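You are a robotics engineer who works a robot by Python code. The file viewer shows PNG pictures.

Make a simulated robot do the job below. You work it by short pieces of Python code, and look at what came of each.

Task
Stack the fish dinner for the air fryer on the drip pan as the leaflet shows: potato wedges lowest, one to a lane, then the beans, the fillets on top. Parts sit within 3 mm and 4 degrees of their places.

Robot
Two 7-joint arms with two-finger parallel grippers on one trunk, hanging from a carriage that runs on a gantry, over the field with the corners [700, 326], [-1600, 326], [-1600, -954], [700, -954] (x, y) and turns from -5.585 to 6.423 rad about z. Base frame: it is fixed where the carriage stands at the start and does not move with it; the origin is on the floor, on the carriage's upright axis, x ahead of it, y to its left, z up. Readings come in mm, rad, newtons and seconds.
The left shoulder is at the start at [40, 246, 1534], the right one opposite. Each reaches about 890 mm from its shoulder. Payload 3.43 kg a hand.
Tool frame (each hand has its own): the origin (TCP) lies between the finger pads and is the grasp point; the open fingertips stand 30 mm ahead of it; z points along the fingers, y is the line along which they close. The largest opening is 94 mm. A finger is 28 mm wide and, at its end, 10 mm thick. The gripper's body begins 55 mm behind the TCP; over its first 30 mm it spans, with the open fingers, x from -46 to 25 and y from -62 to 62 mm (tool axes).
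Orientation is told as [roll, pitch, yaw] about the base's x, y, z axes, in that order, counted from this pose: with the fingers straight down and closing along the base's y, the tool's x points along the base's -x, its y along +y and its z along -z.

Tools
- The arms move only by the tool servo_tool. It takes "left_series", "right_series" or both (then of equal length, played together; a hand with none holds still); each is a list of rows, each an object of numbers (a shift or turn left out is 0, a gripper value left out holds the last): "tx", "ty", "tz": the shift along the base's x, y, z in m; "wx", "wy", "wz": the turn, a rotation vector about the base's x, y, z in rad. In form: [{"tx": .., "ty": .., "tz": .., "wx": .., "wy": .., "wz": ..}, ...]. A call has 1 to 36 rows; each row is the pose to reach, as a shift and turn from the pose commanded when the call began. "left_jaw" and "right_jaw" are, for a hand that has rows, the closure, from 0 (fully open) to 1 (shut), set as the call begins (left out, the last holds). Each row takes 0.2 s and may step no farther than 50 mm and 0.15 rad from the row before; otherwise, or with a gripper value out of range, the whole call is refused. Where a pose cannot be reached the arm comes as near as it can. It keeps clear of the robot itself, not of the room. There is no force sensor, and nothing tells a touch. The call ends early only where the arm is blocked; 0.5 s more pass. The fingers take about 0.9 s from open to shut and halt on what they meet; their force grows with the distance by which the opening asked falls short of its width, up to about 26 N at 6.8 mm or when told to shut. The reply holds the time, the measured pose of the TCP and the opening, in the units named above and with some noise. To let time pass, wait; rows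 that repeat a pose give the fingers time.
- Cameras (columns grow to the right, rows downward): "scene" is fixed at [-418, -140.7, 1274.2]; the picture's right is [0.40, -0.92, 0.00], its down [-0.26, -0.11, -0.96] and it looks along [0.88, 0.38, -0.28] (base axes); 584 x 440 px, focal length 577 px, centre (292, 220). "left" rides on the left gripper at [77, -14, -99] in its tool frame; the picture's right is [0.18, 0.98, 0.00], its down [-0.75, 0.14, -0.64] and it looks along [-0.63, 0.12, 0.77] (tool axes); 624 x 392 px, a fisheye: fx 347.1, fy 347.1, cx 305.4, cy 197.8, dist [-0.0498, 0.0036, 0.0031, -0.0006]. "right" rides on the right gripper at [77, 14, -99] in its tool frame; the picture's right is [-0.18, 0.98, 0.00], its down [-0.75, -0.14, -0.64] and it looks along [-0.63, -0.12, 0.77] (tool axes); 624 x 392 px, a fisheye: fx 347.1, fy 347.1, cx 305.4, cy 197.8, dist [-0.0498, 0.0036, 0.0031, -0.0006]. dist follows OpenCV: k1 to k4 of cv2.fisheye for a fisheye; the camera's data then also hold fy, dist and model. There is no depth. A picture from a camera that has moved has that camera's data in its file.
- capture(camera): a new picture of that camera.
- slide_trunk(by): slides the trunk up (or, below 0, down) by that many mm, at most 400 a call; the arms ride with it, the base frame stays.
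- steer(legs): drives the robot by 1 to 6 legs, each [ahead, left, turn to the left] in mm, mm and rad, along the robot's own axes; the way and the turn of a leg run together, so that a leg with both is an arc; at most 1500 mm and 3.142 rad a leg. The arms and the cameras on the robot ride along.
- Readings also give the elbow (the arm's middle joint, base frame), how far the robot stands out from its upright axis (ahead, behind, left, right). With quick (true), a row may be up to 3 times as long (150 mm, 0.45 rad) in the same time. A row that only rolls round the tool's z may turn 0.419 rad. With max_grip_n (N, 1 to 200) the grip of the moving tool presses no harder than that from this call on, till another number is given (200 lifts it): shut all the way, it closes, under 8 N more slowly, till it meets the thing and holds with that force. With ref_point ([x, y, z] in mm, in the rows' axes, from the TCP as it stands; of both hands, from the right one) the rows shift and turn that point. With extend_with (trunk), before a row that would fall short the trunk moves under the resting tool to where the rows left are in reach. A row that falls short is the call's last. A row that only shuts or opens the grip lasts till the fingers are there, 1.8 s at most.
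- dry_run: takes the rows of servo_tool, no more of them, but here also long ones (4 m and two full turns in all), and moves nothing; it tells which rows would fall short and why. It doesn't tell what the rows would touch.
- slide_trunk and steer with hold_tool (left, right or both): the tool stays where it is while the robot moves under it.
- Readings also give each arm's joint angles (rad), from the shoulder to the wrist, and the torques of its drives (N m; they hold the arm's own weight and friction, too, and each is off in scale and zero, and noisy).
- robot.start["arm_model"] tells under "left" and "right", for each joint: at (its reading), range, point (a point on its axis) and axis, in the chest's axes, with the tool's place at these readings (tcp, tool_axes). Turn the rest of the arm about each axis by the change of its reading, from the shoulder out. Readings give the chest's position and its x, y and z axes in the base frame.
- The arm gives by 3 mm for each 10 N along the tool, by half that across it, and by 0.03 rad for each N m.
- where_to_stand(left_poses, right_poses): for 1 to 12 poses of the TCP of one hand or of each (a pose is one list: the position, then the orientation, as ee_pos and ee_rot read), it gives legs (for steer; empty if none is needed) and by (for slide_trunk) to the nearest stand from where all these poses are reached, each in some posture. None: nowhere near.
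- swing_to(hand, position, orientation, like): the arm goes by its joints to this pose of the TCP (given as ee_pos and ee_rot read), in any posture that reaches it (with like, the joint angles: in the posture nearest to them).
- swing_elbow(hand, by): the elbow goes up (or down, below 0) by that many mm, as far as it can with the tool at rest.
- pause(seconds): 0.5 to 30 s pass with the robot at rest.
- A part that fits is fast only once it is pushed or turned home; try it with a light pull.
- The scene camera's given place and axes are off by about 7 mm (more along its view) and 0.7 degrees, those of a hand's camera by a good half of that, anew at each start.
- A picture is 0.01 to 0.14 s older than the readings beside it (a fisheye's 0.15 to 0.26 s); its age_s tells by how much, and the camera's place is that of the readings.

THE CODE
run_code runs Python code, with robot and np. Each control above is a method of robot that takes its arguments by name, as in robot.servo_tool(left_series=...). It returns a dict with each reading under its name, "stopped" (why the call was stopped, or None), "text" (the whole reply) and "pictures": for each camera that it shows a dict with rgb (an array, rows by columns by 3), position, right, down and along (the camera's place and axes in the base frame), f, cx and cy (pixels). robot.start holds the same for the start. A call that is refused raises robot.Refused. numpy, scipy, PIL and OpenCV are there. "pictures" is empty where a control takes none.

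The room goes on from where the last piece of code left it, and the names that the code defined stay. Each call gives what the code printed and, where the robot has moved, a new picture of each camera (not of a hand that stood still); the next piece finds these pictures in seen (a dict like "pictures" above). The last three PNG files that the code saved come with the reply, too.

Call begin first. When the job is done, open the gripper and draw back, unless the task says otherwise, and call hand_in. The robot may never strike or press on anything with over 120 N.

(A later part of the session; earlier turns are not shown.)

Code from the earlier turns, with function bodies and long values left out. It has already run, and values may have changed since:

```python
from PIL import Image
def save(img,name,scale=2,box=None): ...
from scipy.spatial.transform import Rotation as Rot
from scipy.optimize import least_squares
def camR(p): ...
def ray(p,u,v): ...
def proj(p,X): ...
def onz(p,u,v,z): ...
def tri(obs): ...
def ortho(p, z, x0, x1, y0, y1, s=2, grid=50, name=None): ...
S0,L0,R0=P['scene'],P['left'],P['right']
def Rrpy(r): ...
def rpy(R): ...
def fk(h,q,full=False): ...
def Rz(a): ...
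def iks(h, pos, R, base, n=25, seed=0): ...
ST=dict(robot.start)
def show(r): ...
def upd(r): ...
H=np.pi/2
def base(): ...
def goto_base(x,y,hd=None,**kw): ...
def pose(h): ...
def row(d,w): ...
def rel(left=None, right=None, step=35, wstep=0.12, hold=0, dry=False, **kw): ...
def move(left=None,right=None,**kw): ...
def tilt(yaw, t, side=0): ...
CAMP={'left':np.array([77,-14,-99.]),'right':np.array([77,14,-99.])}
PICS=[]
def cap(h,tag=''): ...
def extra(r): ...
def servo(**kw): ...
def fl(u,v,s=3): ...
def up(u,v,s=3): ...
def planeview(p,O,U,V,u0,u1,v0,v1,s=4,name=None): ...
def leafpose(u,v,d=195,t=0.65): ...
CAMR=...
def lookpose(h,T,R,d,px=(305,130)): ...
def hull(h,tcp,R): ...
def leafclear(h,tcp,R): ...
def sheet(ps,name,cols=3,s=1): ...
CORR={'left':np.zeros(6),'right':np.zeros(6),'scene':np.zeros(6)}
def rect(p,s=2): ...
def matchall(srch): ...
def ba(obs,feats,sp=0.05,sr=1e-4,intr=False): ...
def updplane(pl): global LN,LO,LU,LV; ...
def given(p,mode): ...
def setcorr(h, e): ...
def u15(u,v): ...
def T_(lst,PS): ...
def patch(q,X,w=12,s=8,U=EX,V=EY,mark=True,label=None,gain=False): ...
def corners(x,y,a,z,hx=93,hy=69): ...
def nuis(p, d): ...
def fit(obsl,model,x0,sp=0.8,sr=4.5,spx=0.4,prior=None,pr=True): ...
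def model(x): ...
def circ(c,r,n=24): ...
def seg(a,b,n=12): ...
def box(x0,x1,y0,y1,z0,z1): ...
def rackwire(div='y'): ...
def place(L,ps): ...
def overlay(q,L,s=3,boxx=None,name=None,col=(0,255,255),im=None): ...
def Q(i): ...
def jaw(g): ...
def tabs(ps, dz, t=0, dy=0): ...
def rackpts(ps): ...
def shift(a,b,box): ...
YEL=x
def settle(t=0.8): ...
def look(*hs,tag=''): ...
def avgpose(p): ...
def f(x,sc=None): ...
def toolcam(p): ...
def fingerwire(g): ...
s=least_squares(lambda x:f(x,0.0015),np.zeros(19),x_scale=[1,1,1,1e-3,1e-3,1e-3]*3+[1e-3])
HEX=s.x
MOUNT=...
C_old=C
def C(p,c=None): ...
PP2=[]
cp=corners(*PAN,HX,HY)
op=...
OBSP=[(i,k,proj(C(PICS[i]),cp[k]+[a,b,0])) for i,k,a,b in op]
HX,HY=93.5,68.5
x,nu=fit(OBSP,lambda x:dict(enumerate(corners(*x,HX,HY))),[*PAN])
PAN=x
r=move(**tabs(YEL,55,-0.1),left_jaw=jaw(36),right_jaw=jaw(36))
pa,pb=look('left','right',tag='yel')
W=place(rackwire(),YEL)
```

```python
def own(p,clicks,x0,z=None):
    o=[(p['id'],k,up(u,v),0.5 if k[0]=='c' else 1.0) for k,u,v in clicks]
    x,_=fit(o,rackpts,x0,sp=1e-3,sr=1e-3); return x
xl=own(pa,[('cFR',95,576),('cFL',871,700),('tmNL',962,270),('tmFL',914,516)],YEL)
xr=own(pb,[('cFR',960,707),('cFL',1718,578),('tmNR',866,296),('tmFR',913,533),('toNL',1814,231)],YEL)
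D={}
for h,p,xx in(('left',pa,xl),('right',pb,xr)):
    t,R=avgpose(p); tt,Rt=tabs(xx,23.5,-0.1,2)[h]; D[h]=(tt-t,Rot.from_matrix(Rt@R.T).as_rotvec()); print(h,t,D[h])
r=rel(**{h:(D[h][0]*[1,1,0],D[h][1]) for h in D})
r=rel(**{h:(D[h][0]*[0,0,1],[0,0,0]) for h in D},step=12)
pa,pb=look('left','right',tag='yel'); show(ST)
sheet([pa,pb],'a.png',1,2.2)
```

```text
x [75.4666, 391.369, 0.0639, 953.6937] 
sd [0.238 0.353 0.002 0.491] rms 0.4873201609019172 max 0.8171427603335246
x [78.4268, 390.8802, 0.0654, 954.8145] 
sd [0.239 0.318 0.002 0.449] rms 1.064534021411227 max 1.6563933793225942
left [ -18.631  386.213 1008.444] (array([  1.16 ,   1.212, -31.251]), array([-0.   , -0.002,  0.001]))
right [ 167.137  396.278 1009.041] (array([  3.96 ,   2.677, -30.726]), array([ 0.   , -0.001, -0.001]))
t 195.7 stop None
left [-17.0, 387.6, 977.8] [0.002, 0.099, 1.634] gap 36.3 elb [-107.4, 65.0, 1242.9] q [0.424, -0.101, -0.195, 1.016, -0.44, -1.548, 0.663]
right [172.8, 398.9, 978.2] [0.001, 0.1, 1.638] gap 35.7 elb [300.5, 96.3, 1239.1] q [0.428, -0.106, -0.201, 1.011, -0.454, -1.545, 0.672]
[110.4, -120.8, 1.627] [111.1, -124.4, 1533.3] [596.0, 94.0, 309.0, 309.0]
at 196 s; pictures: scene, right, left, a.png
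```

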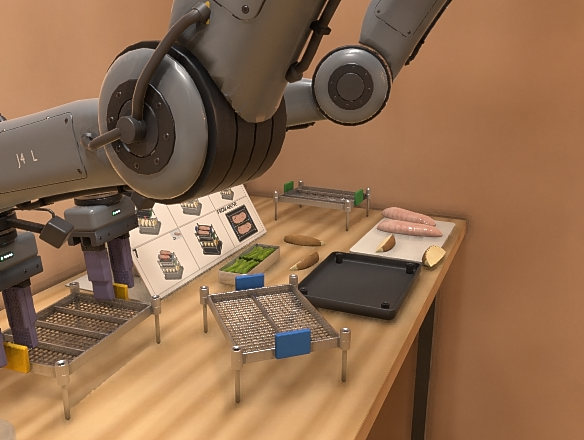

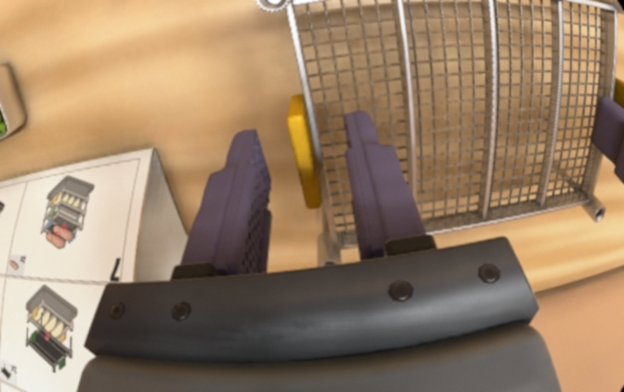

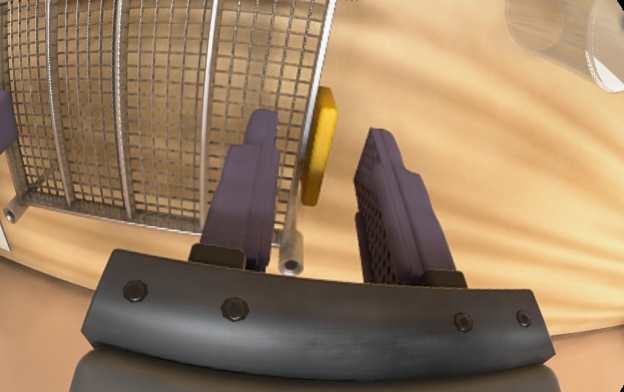

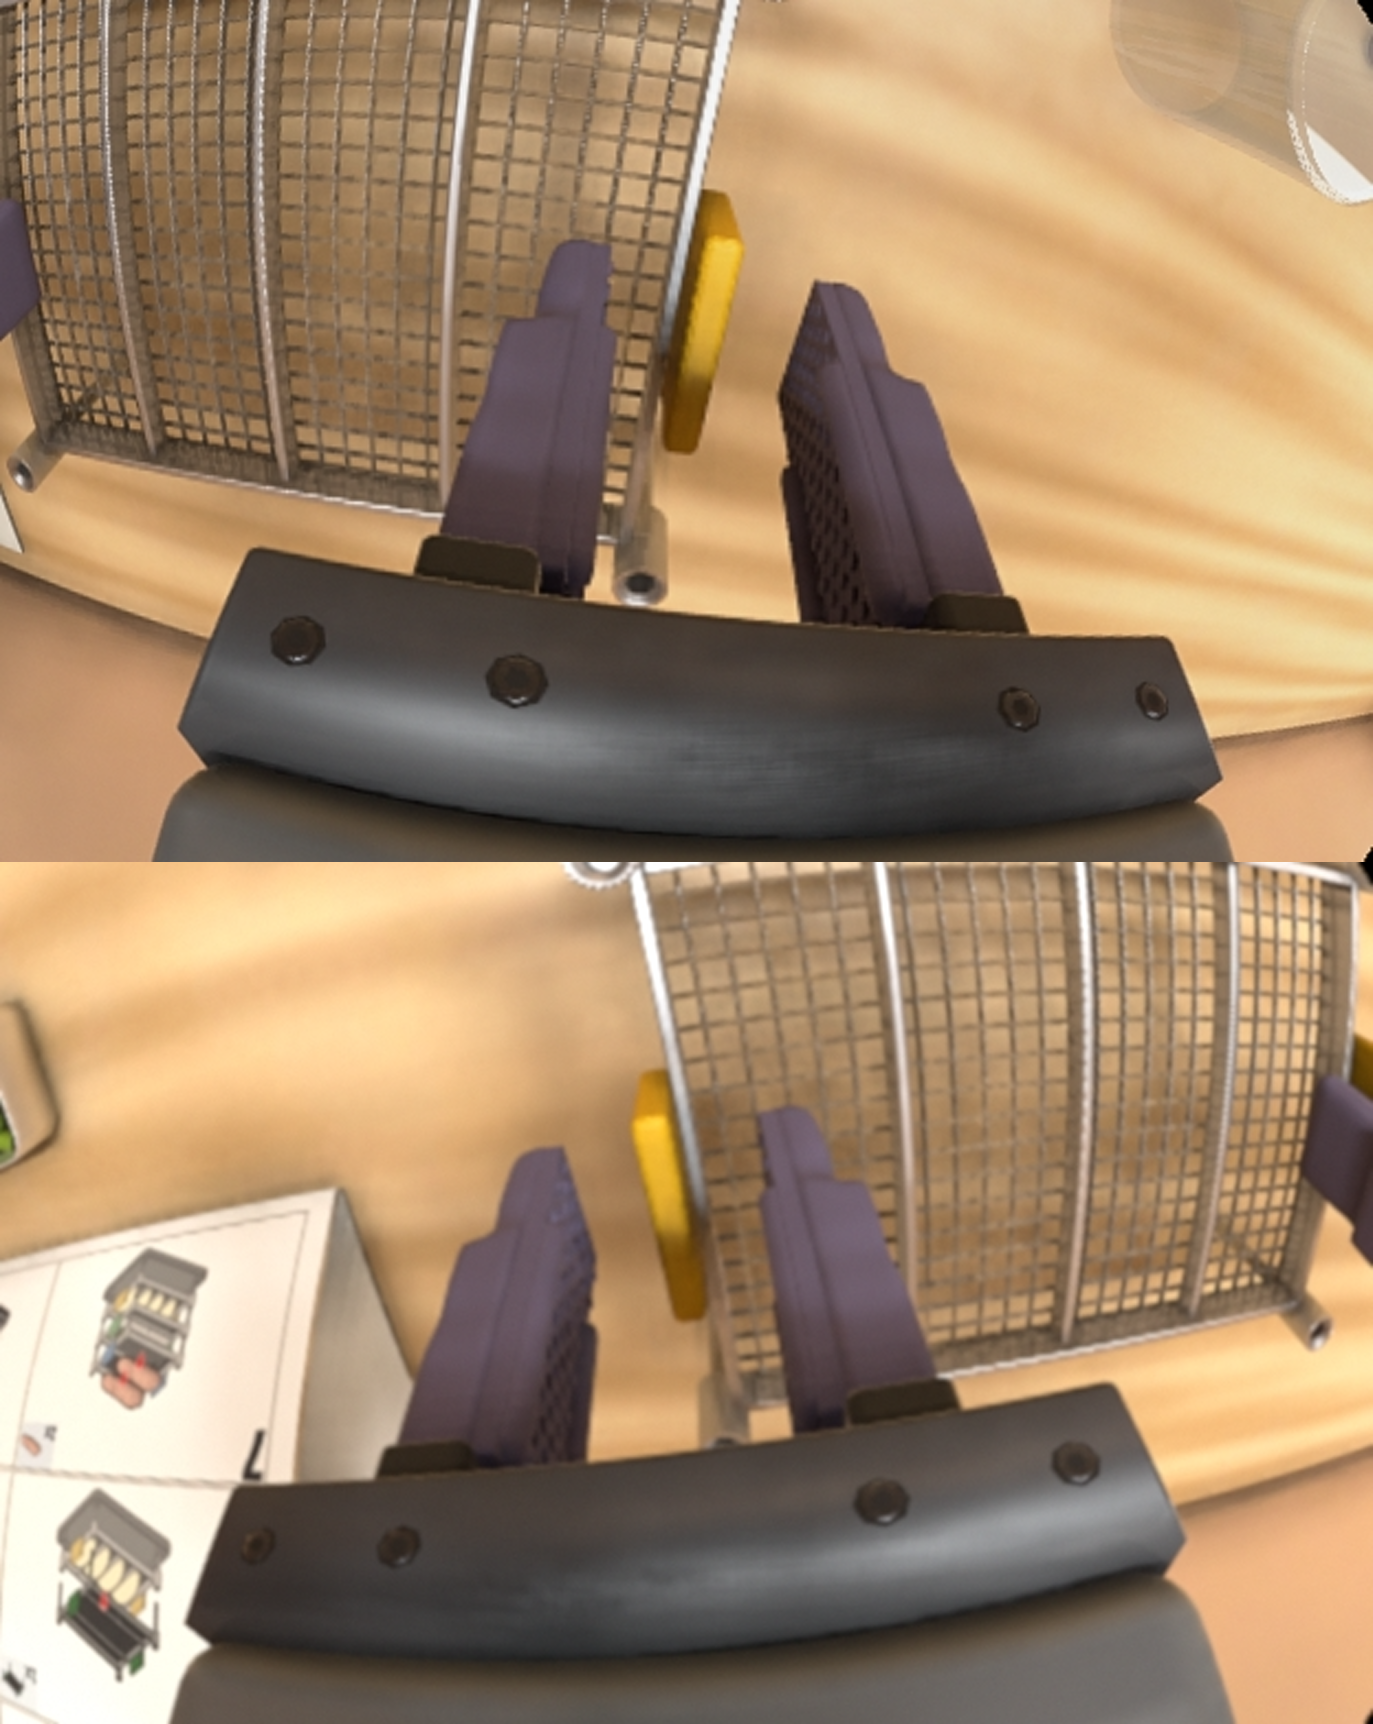

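```python
Z3=[0,0,0]
def grip(left=None,right=None,n=5,**kw):
    k={}
    if left is not None: k.update(left_series=[row(Z3,Z3)]*n,left_jaw=left)
    if right is not None: k.update(right_series=[row(Z3,Z3)]*n,right_jaw=right)
    return servo(**k,**kw)
def both(d,**kw): return rel(left=(d,Z3),right=(d,Z3),**kw)
def tq(): print('tq',ST['left_joint torques'],ST['right_joint torques'])
tq()
r=grip(1,1,max_grip_n=22); show(r); tq()
pg=look('left','right',tag='yelgrip')
r=both([0,0,25],step=8); show(r); tq()
pl_=look('left','right',tag='yellift')
for a,b in zip(pg,pl_): print(shift(a,b,(40,10,220,200) if a['cam']=='left' else (420,10,600,200)))
sheet(pl_,'a.png',1,2.2)
```

```text
tq [19.08, -5.54, -0.29, 5.86, -0.1, -0.05, 0.02] [13.46, -3.18, 0.14, 9.44, -0.13, -0.17, 0.07]
t 197.8 stop None
left [-16.9, 387.7, 977.8] [0.002, 0.099, 1.636] gap 6.5 elb [-107.4, 65.0, 1242.9] q [0.424, -0.101, -0.195, 1.016, -0.44, -1.548, 0.663]
right [172.7, 398.9, 978.3] [0.001, 0.1, 1.638] gap 6.7 elb [300.5, 96.3, 1239.1] q [0.428, -0.106, -0.201, 1.011, -0.454, -1.545, 0.672]
[110.4, -120.8, 1.627] [111.1, -124.3, 1533.3] [596.0, 94.0, 309.0, 309.0]
tq [19.59, -4.73, -0.12, 5.94, -0.1, -0.01, 0.01] [12.84, -3.56, 0.63, 9.97, 0.05, -0.16, 0.04]
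t 199.8 stop None
left [-16.5, 387.4, 1002.3] [0.0, 0.099, 1.636] gap 6.5 elb [-103.5, 61.5, 1238.6] q [0.403, -0.12, -0.159, 1.108, -0.457, -1.63, 0.658]
right [172.5, 397.7, 1002.2] [-0.001, 0.1, 1.638] gap 6.7 elb [298.1, 88.4, 1235.9] q [0.407, -0.124, -0.168, 1.105, -0.471, -1.63, 0.67]
[110.4, -120.8, 1.627] [111.1, -124.5, 1533.3] [596.0, 94.0, 310.0, 310.0]
tq [19.11, -5.27, -0.12, 5.82, -0.04, -0.22, -0.02] [13.84, -3.67, 0.53, 10.6, 0.02, -0.45, 0.08]
[-0.261 -0.024]
[-0.14  -0.291]
at 201 s; pictures: scene, right, left, a.png
```

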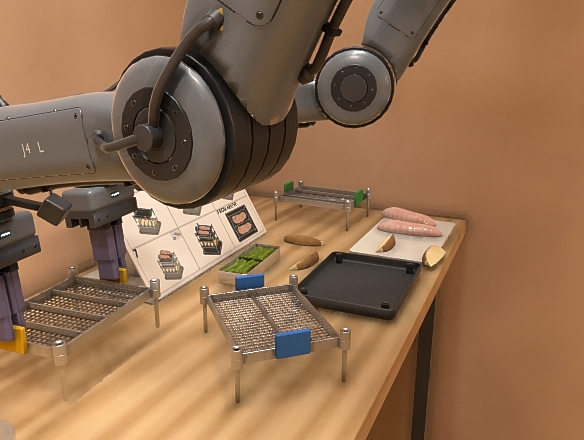

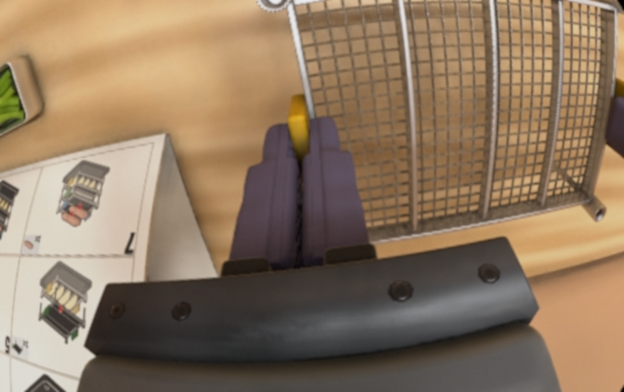

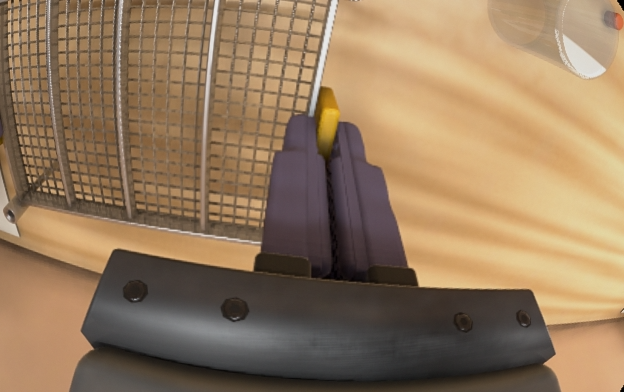

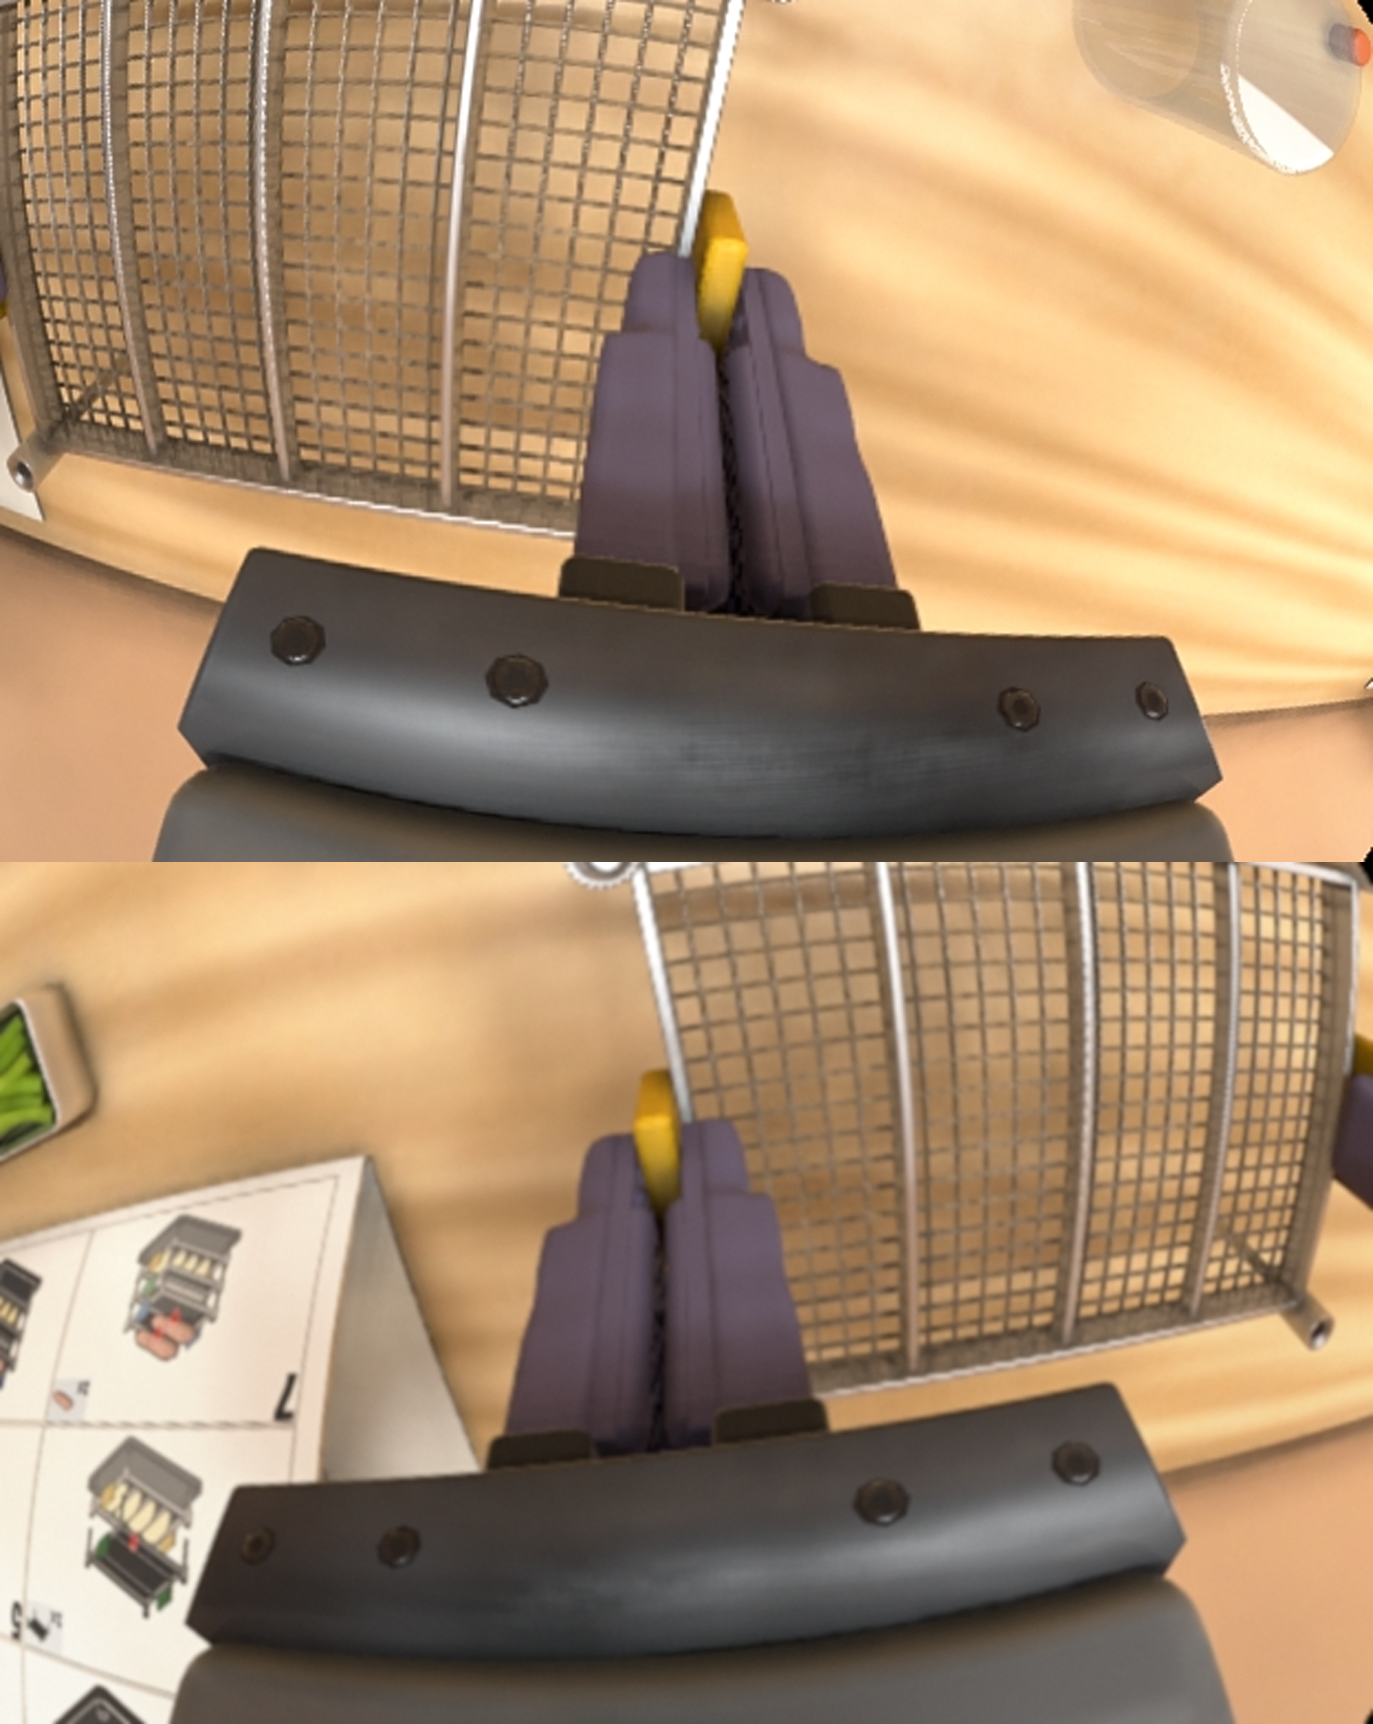

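```python
r=both([0,0,75],step=15)
def held():
    l,_=pose('left'); r_,_=pose('right'); d=r_-l
    return (l+r_)/2,np.arctan2(d[1],d[0]),d
def base_for(xy,yaw):
    m,a,_=held(); bx,by,bh,_=base(); da=yaw-a
    o=Rz(da)@np.array([m[0]-bx,m[1]-by,0])
    return xy[0]-o[0],xy[1]-o[1],bh+da
print(held())
b=base_for([PAN[0],PAN[1]+2],PAN[2]-0.004); print(b)
r=goto_base(*b); show(r)
pa,pb,ps=look('left','right','scene',tag='yelpan'); print(held())
sheet([pa,pb],'a.png',1,2.2)
```

```text
(array([  77.5 ,  393.3 , 1078.15]), np.float64(0.059694202171288464), array([187.4,  11.2,   0.9]))
(np.float64(492.50002095200847), np.float64(-390.8154034763236), np.float64(1.5784896172624898))
t 204.9 stop None
left [388.5, 127.9, 1076.7] [0.001, 0.102, 1.582] gap 6.5 elb [310.2, -200.7, 1238.4] q [0.384, -0.19, -0.079, 1.326, -0.475, -1.857, 0.621]
right [578.4, 128.8, 1077.5] [-0.001, 0.1, 1.583] gap 6.7 elb [665.0, -194.5, 1239.2] q [0.387, -0.195, -0.086, 1.323, -0.489, -1.861, 0.634]
[488.4, -390.7, 1.576] [490.1, -390.9, 1533.9] [596.0, 94.0, 313.0, 313.0]
(array([ 484.85,  126.95, 1077.95]), np.float64(0.008961278301887489), array([189.7,   1.7,   1.1]))
at 206 s; pictures: scene, right, left, a.png
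```

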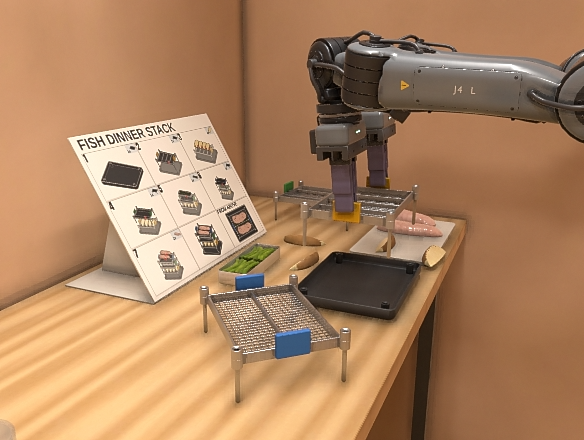

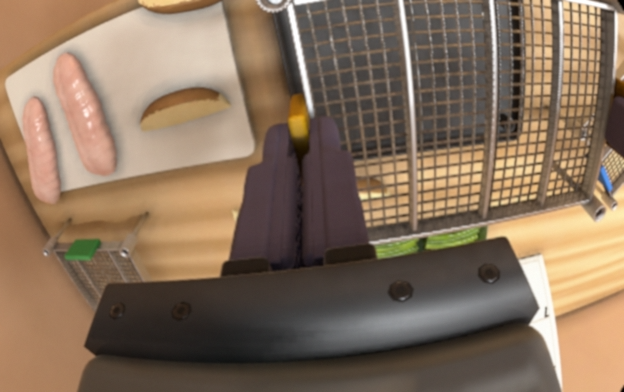

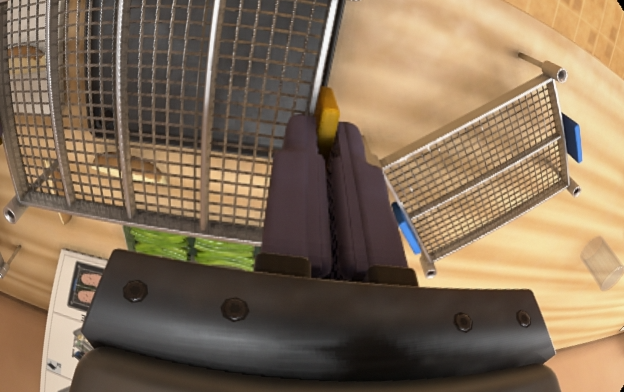

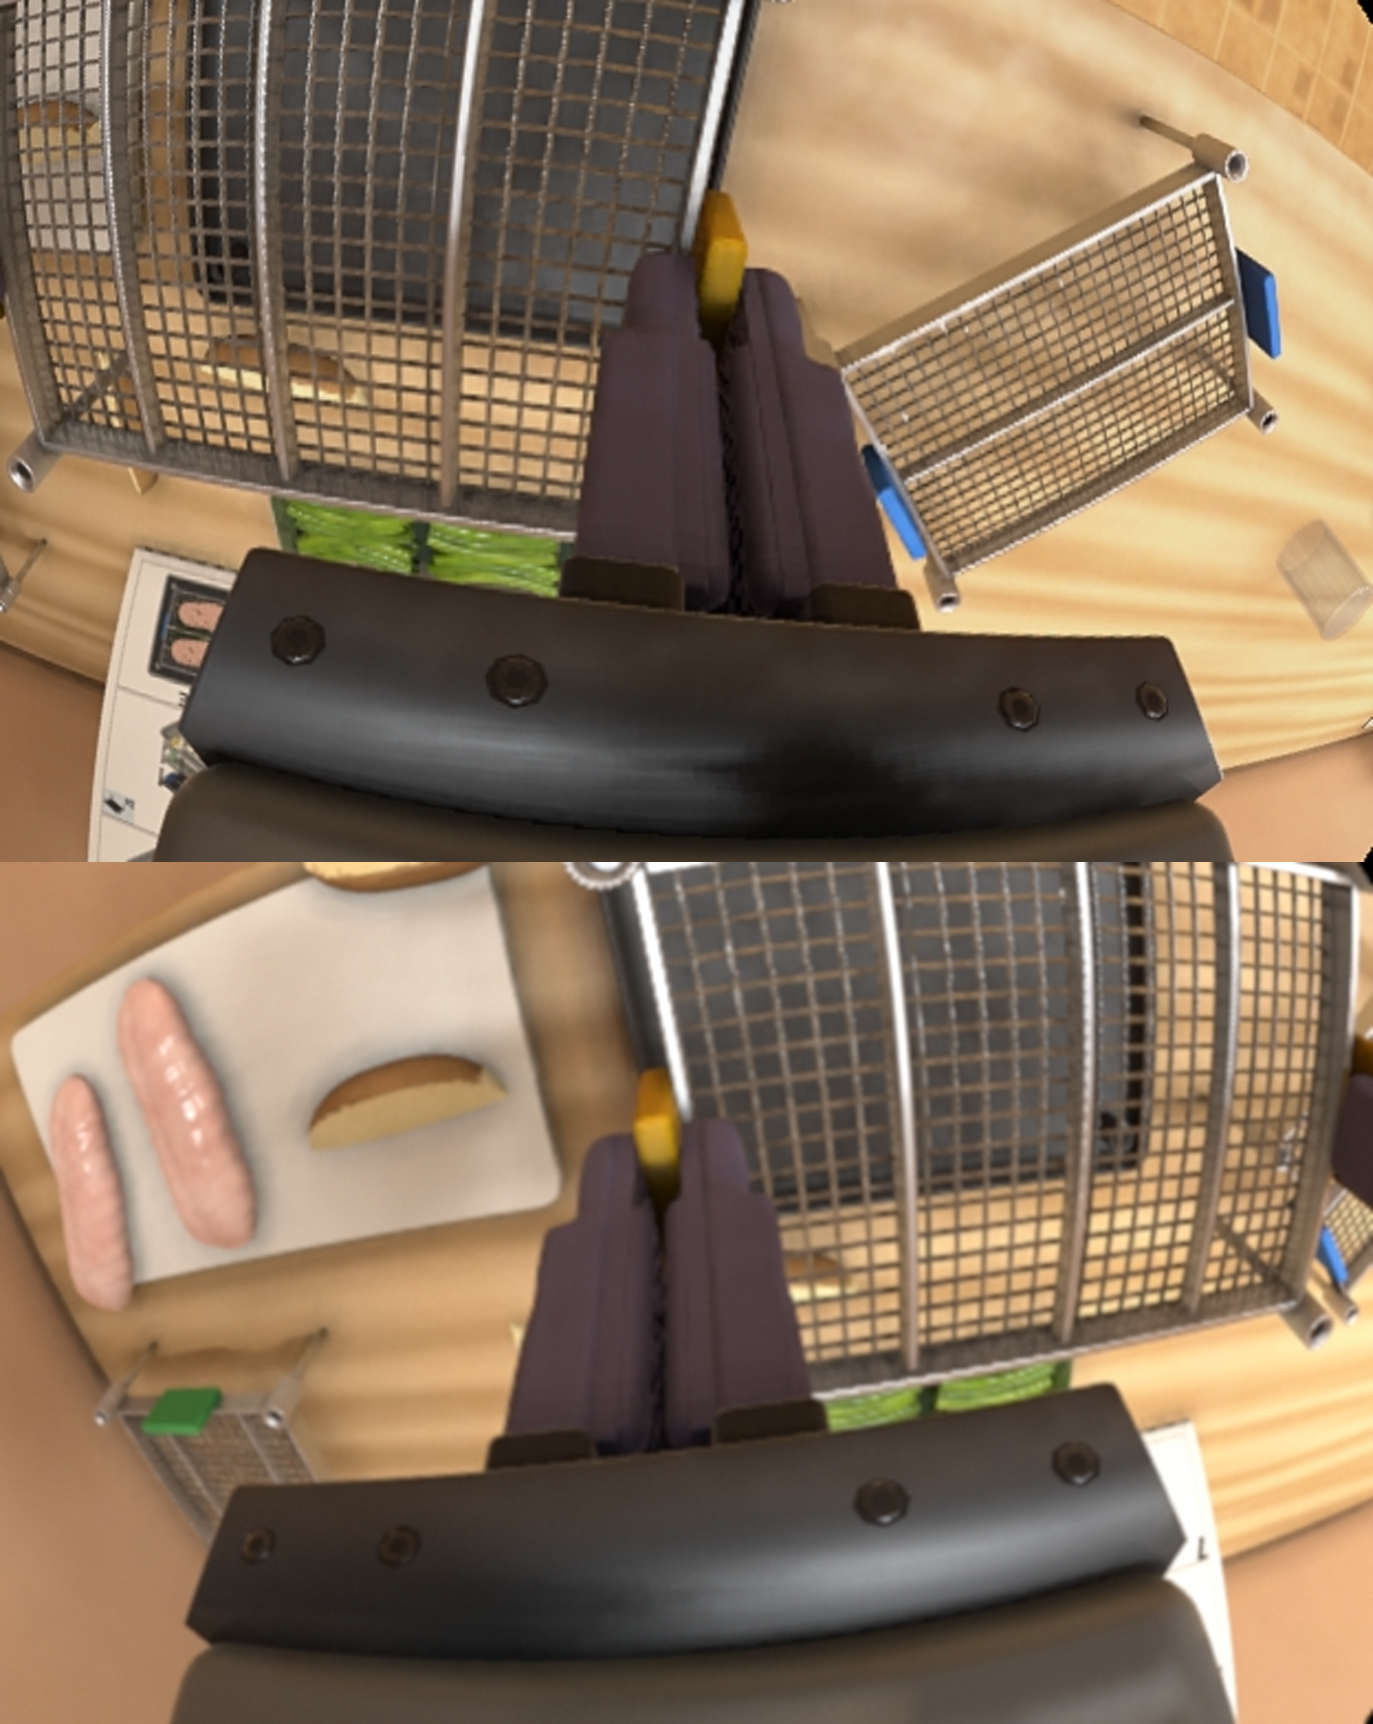

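```python
def carried(ps0,pics0,pics1):
    t0=np.array([ps0[0],ps0[1],ps0[3]]); R0_=Rz(ps0[2]); a=[];b=[];Rs=[]
    for p0,p1 in zip(pics0,pics1):
        ta,Ra=avgpose(p0); tb,Rb=avgpose(p1); a.append(ta); b.append(tb); Rs.append(Rb@Ra.T)
    Rm=Rot.from_matrix(Rs).mean().as_matrix()
    da=Rm@(a[1]-a[0]); db=b[1]-b[0]; w=np.cross(da,db)/np.linalg.norm(da)/np.linalg.norm(db)
    Rm=Rot.from_rotvec(w*0.35).as_matrix()@Rm
    return np.mean(b,0)+Rm@(t0-np.mean(a,0)),Rm@R0_
def rigid(c,d,w,**kw):
    # turn w about point c, and shift d
    Rw=Rot.from_rotvec(w).as_matrix(); D={}
    for h in('left','right'):
        p,_=pose(h); D[h]=(np.array(d)+Rw@(p-c)-(p-c),w)
    return rel(**D,**kw)
def bring(cur,goal,**kw):
    t,R=cur; w=Rot.from_matrix(Rz(goal[2])@R.T).as_rotvec(); d=np.array([goal[0],goal[1],goal[3]])-t; print('bring',d,w*1000)
    return rigid(t,d,w,**kw)
Y0=(xl+xr)/2
cur=carried(Y0,pg,(pa,pb)); print(cur[0],Rot.from_matrix(cur[1]).as_rotvec())
# scene calibration
cp=corners(*PAN,HX,HY); cy0=corners(120.9,417.3,0.0422,954.5,HX,HY)
SO=[(cp[0],up(1232,795)),(cp[1],up(1155,912)),(cp[2],up(1016,763)),(cp[3],up(910,868)),(cy0[0],up(480,851)),(cy0[1],up(205,1022)),(cy0[2],up(253,815))]
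S0['cam']='scene'
s=least_squares(lambda c:np.r_[np.ravel([(proj(C(S0,c),X)-uv)/.4 for X,uv in SO]),c[:3]/7,c[3:]/.012],np.zeros(6),x_scale=[1,1,1,1e-3,1e-3,1e-3]); CORR['scene']=s.x; print(s.x,s.fun.round(1))
r=bring(cur,[PAN[0],PAN[1],PAN[2],PAN[3]+70.5+6],step=15)
pa,pb,ps=look('left','right','scene',tag='yelpan')
cur=carried(Y0,pg,(pa,pb)); print(cur[0],Rot.from_matrix(cur[1]).as_rotvec())
def socks(ps): return [circ(c,6.5) for c in corners(*ps,HX,HY)]
def views(W,W2,sb=(280,190,440,330)):
    a=overlay(C(pa),W,6,(0,110,130,240)); a=overlay(C(pa),W2,6,(0,110,130,240),col=(255,0,0),im=a)
    b=overlay(C(pb),W,6,(494,110,624,240)); b=overlay(C(pb),W2,6,(494,110,624,240),col=(255,0,0),im=b)
    Image.fromarray(np.hstack([a,b])).save('a.png')
    c=overlay(C(ps),W,8,sb); overlay(C(ps),W2,8,sb,col=(255,0,0),im=c,name='b.png')
    save(ps,'c.png',8,sb)
views(place(rackwire(),cur),socks(PAN))
```

```text
[ 483.95   125.043 1053.901] [-0.002 -0.004  0.01 ]
[ -1.213  -7.264 -12.375  -0.002  -0.005  -0.006] [-1.6 -0.5 -0.3 -1.1  2.9  1.   1.4  0.9 -2.8  0.7  1.4 -0.  -0.9 -1.1 -0.2 -1.  -1.8 -0.1 -0.4 -0.5]
bring [  1.874   0.888 -71.901] [1.548 3.667 1.615]
[485.115 125.962 982.491] [-0.001 -0.003  0.011]
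at 209 s; pictures: scene, right, left, a.png, b.png, c.png
```

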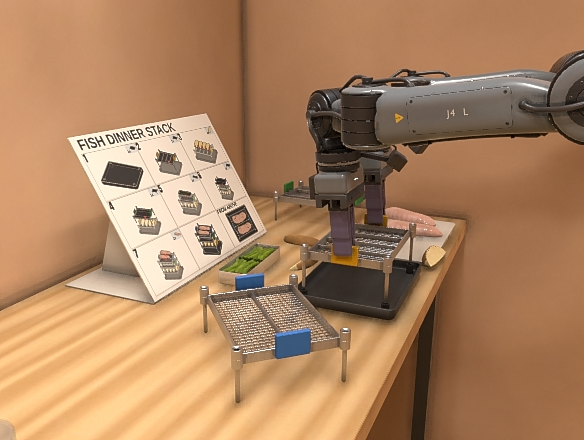

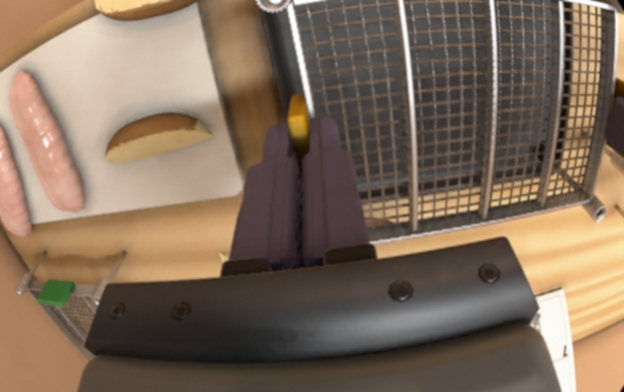

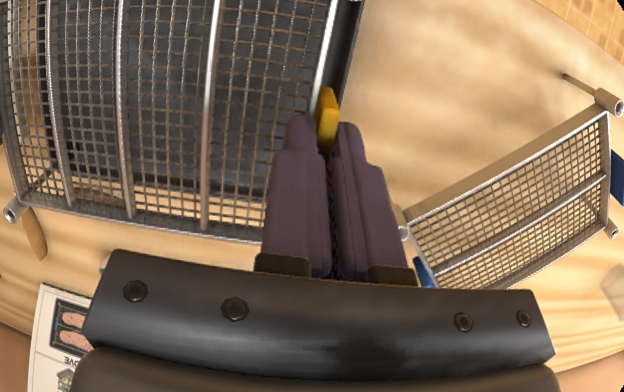

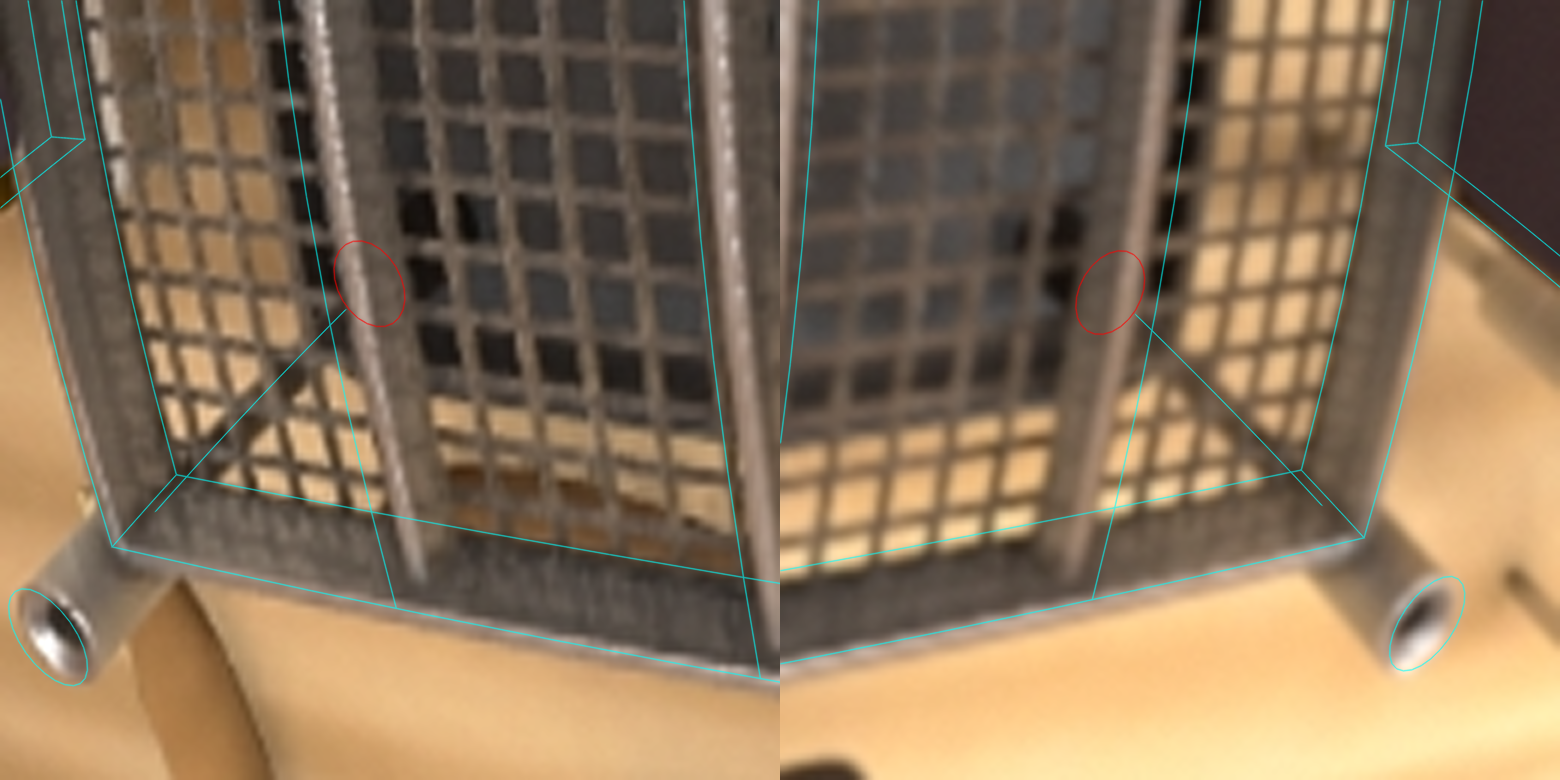

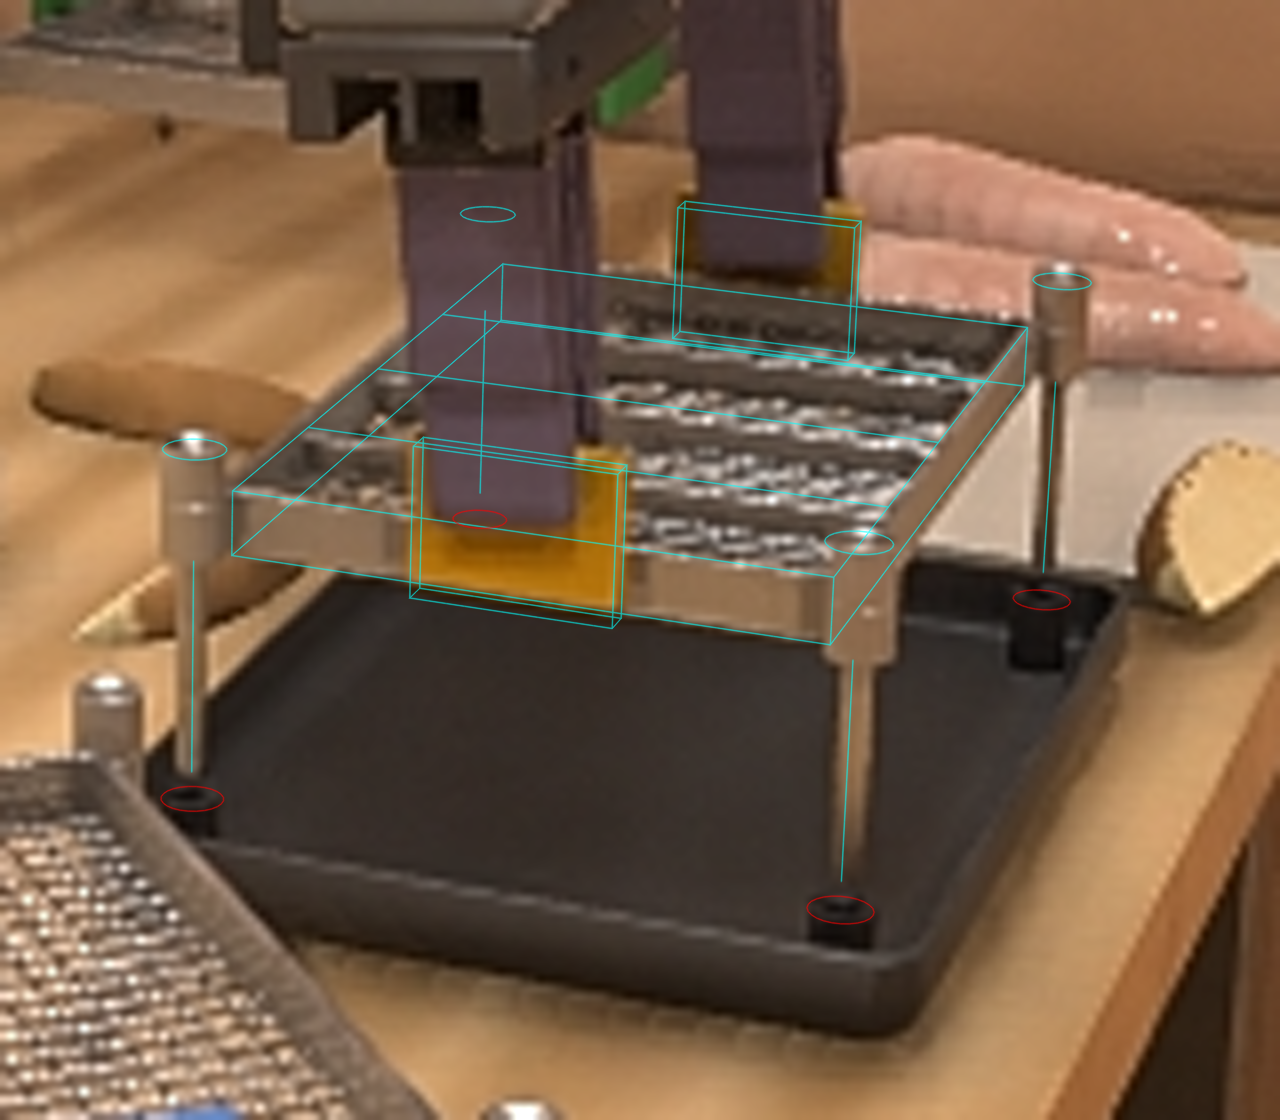

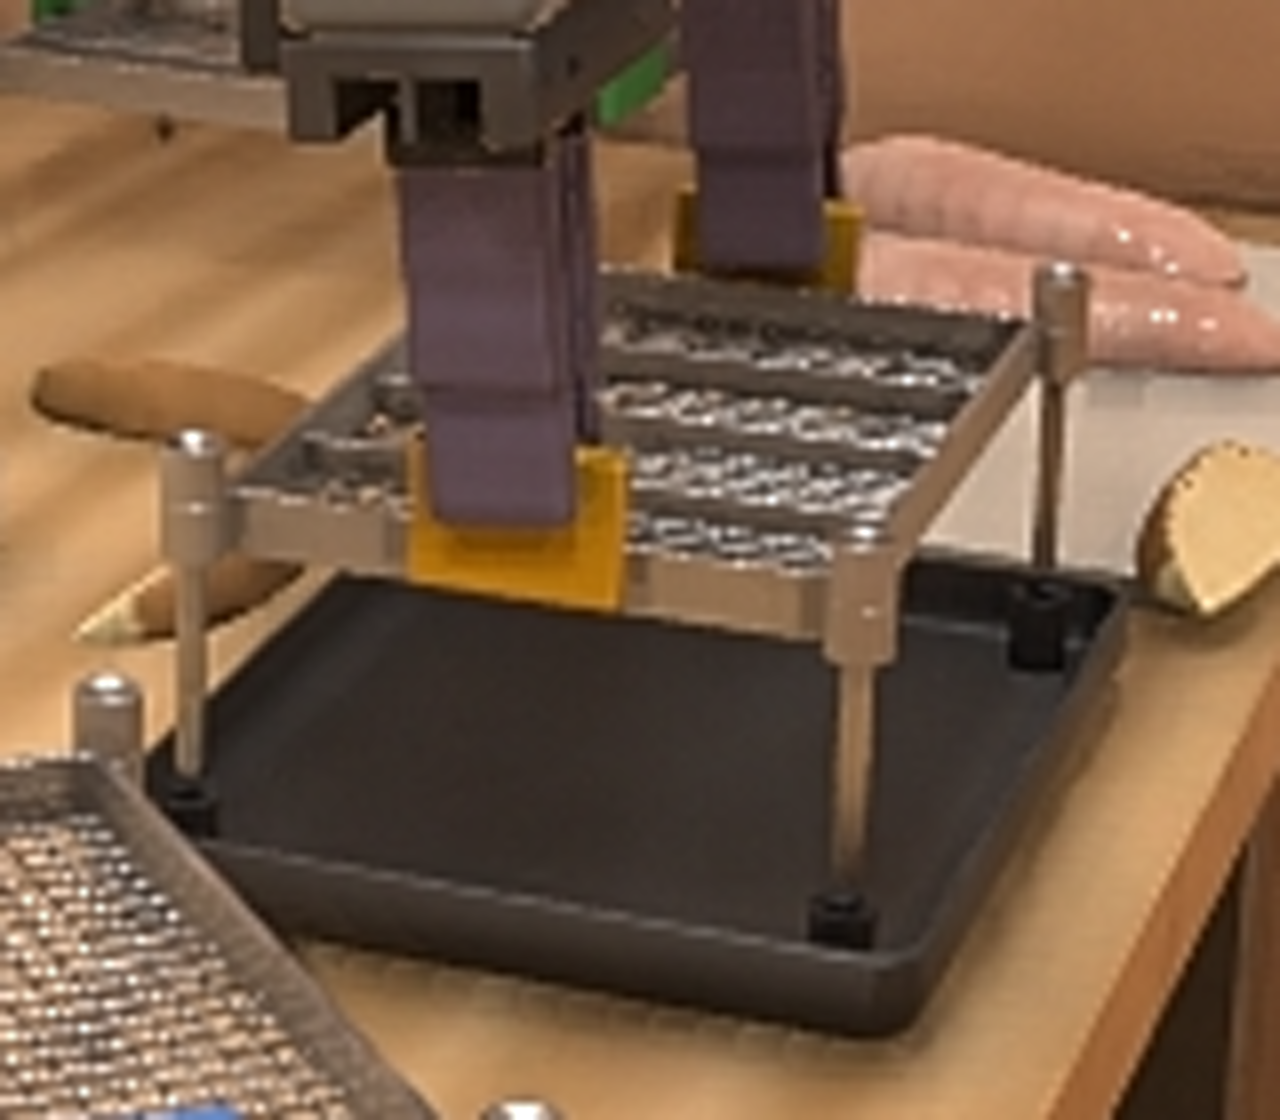

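```python
def stat():
    print(ST['left_ee_pos'],ST['left_ee_rot'],ST['right_ee_pos'],ST['right_ee_rot'],'|',np.array(ST['left_joint torques'])[[0,3,5]],np.array(ST['right_joint torques'])[[0,3,5]])
stat()
r=both([0.4,0,-4],step=2); stat()
for i in range(3):
    r=both([0,0,-3.5],step=1.75); stat()
pa,pb,ps=look('left','right','scene',tag='yelpan')
cur=carried(Y0,pg,(pa,pb)); print(cur[0],Rot.from_matrix(cur[1]).as_rotvec())
for a,b in zip(pg,(pa,pb)): print(shift(a,b,(300,80,350,125) if a['cam']=='left' else (275,85,325,130)))
views(place(rackwire(),cur),socks(PAN))
```

```text
[391.9, 127.3, 1005.0] [-0.001, 0.1, 1.584] [580.9, 128.8, 1006.6] [-0.003, 0.1, 1.583] | [19.14  5.91  0.  ] [13.85 10.32  0.29]
[392.0, 128.7, 1002.5] [0.001, 0.1, 1.584] [580.6, 128.2, 1002.5] [-0.003, 0.1, 1.583] | [18.76  5.86  0.25] [14.14 10.25  0.41]
[391.0, 128.1, 998.7] [0.003, 0.101, 1.581] [580.6, 128.3, 998.8] [-0.003, 0.1, 1.583] | [20.48  6.06  0.16] [14.37 10.18  0.3 ]
[391.1, 125.7, 994.8] [0.004, 0.101, 1.583] [579.8, 129.0, 995.5] [-0.001, 0.102, 1.585] | [19.75  6.18  0.13] [14.55 10.32  0.36]
[391.2, 128.4, 991.8] [0.004, 0.101, 1.583] [581.2, 128.9, 992.7] [-0.001, 0.102, 1.583] | [19.07  5.63  0.15] [14.42 10.32  0.39]
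[485.37  125.82  968.327] [-0.002 -0.001  0.01 ]
[0.181 0.688]
[0.091 0.5  ]
at 213 s; pictures: scene, right, left, a.png, b.png, c.png
```

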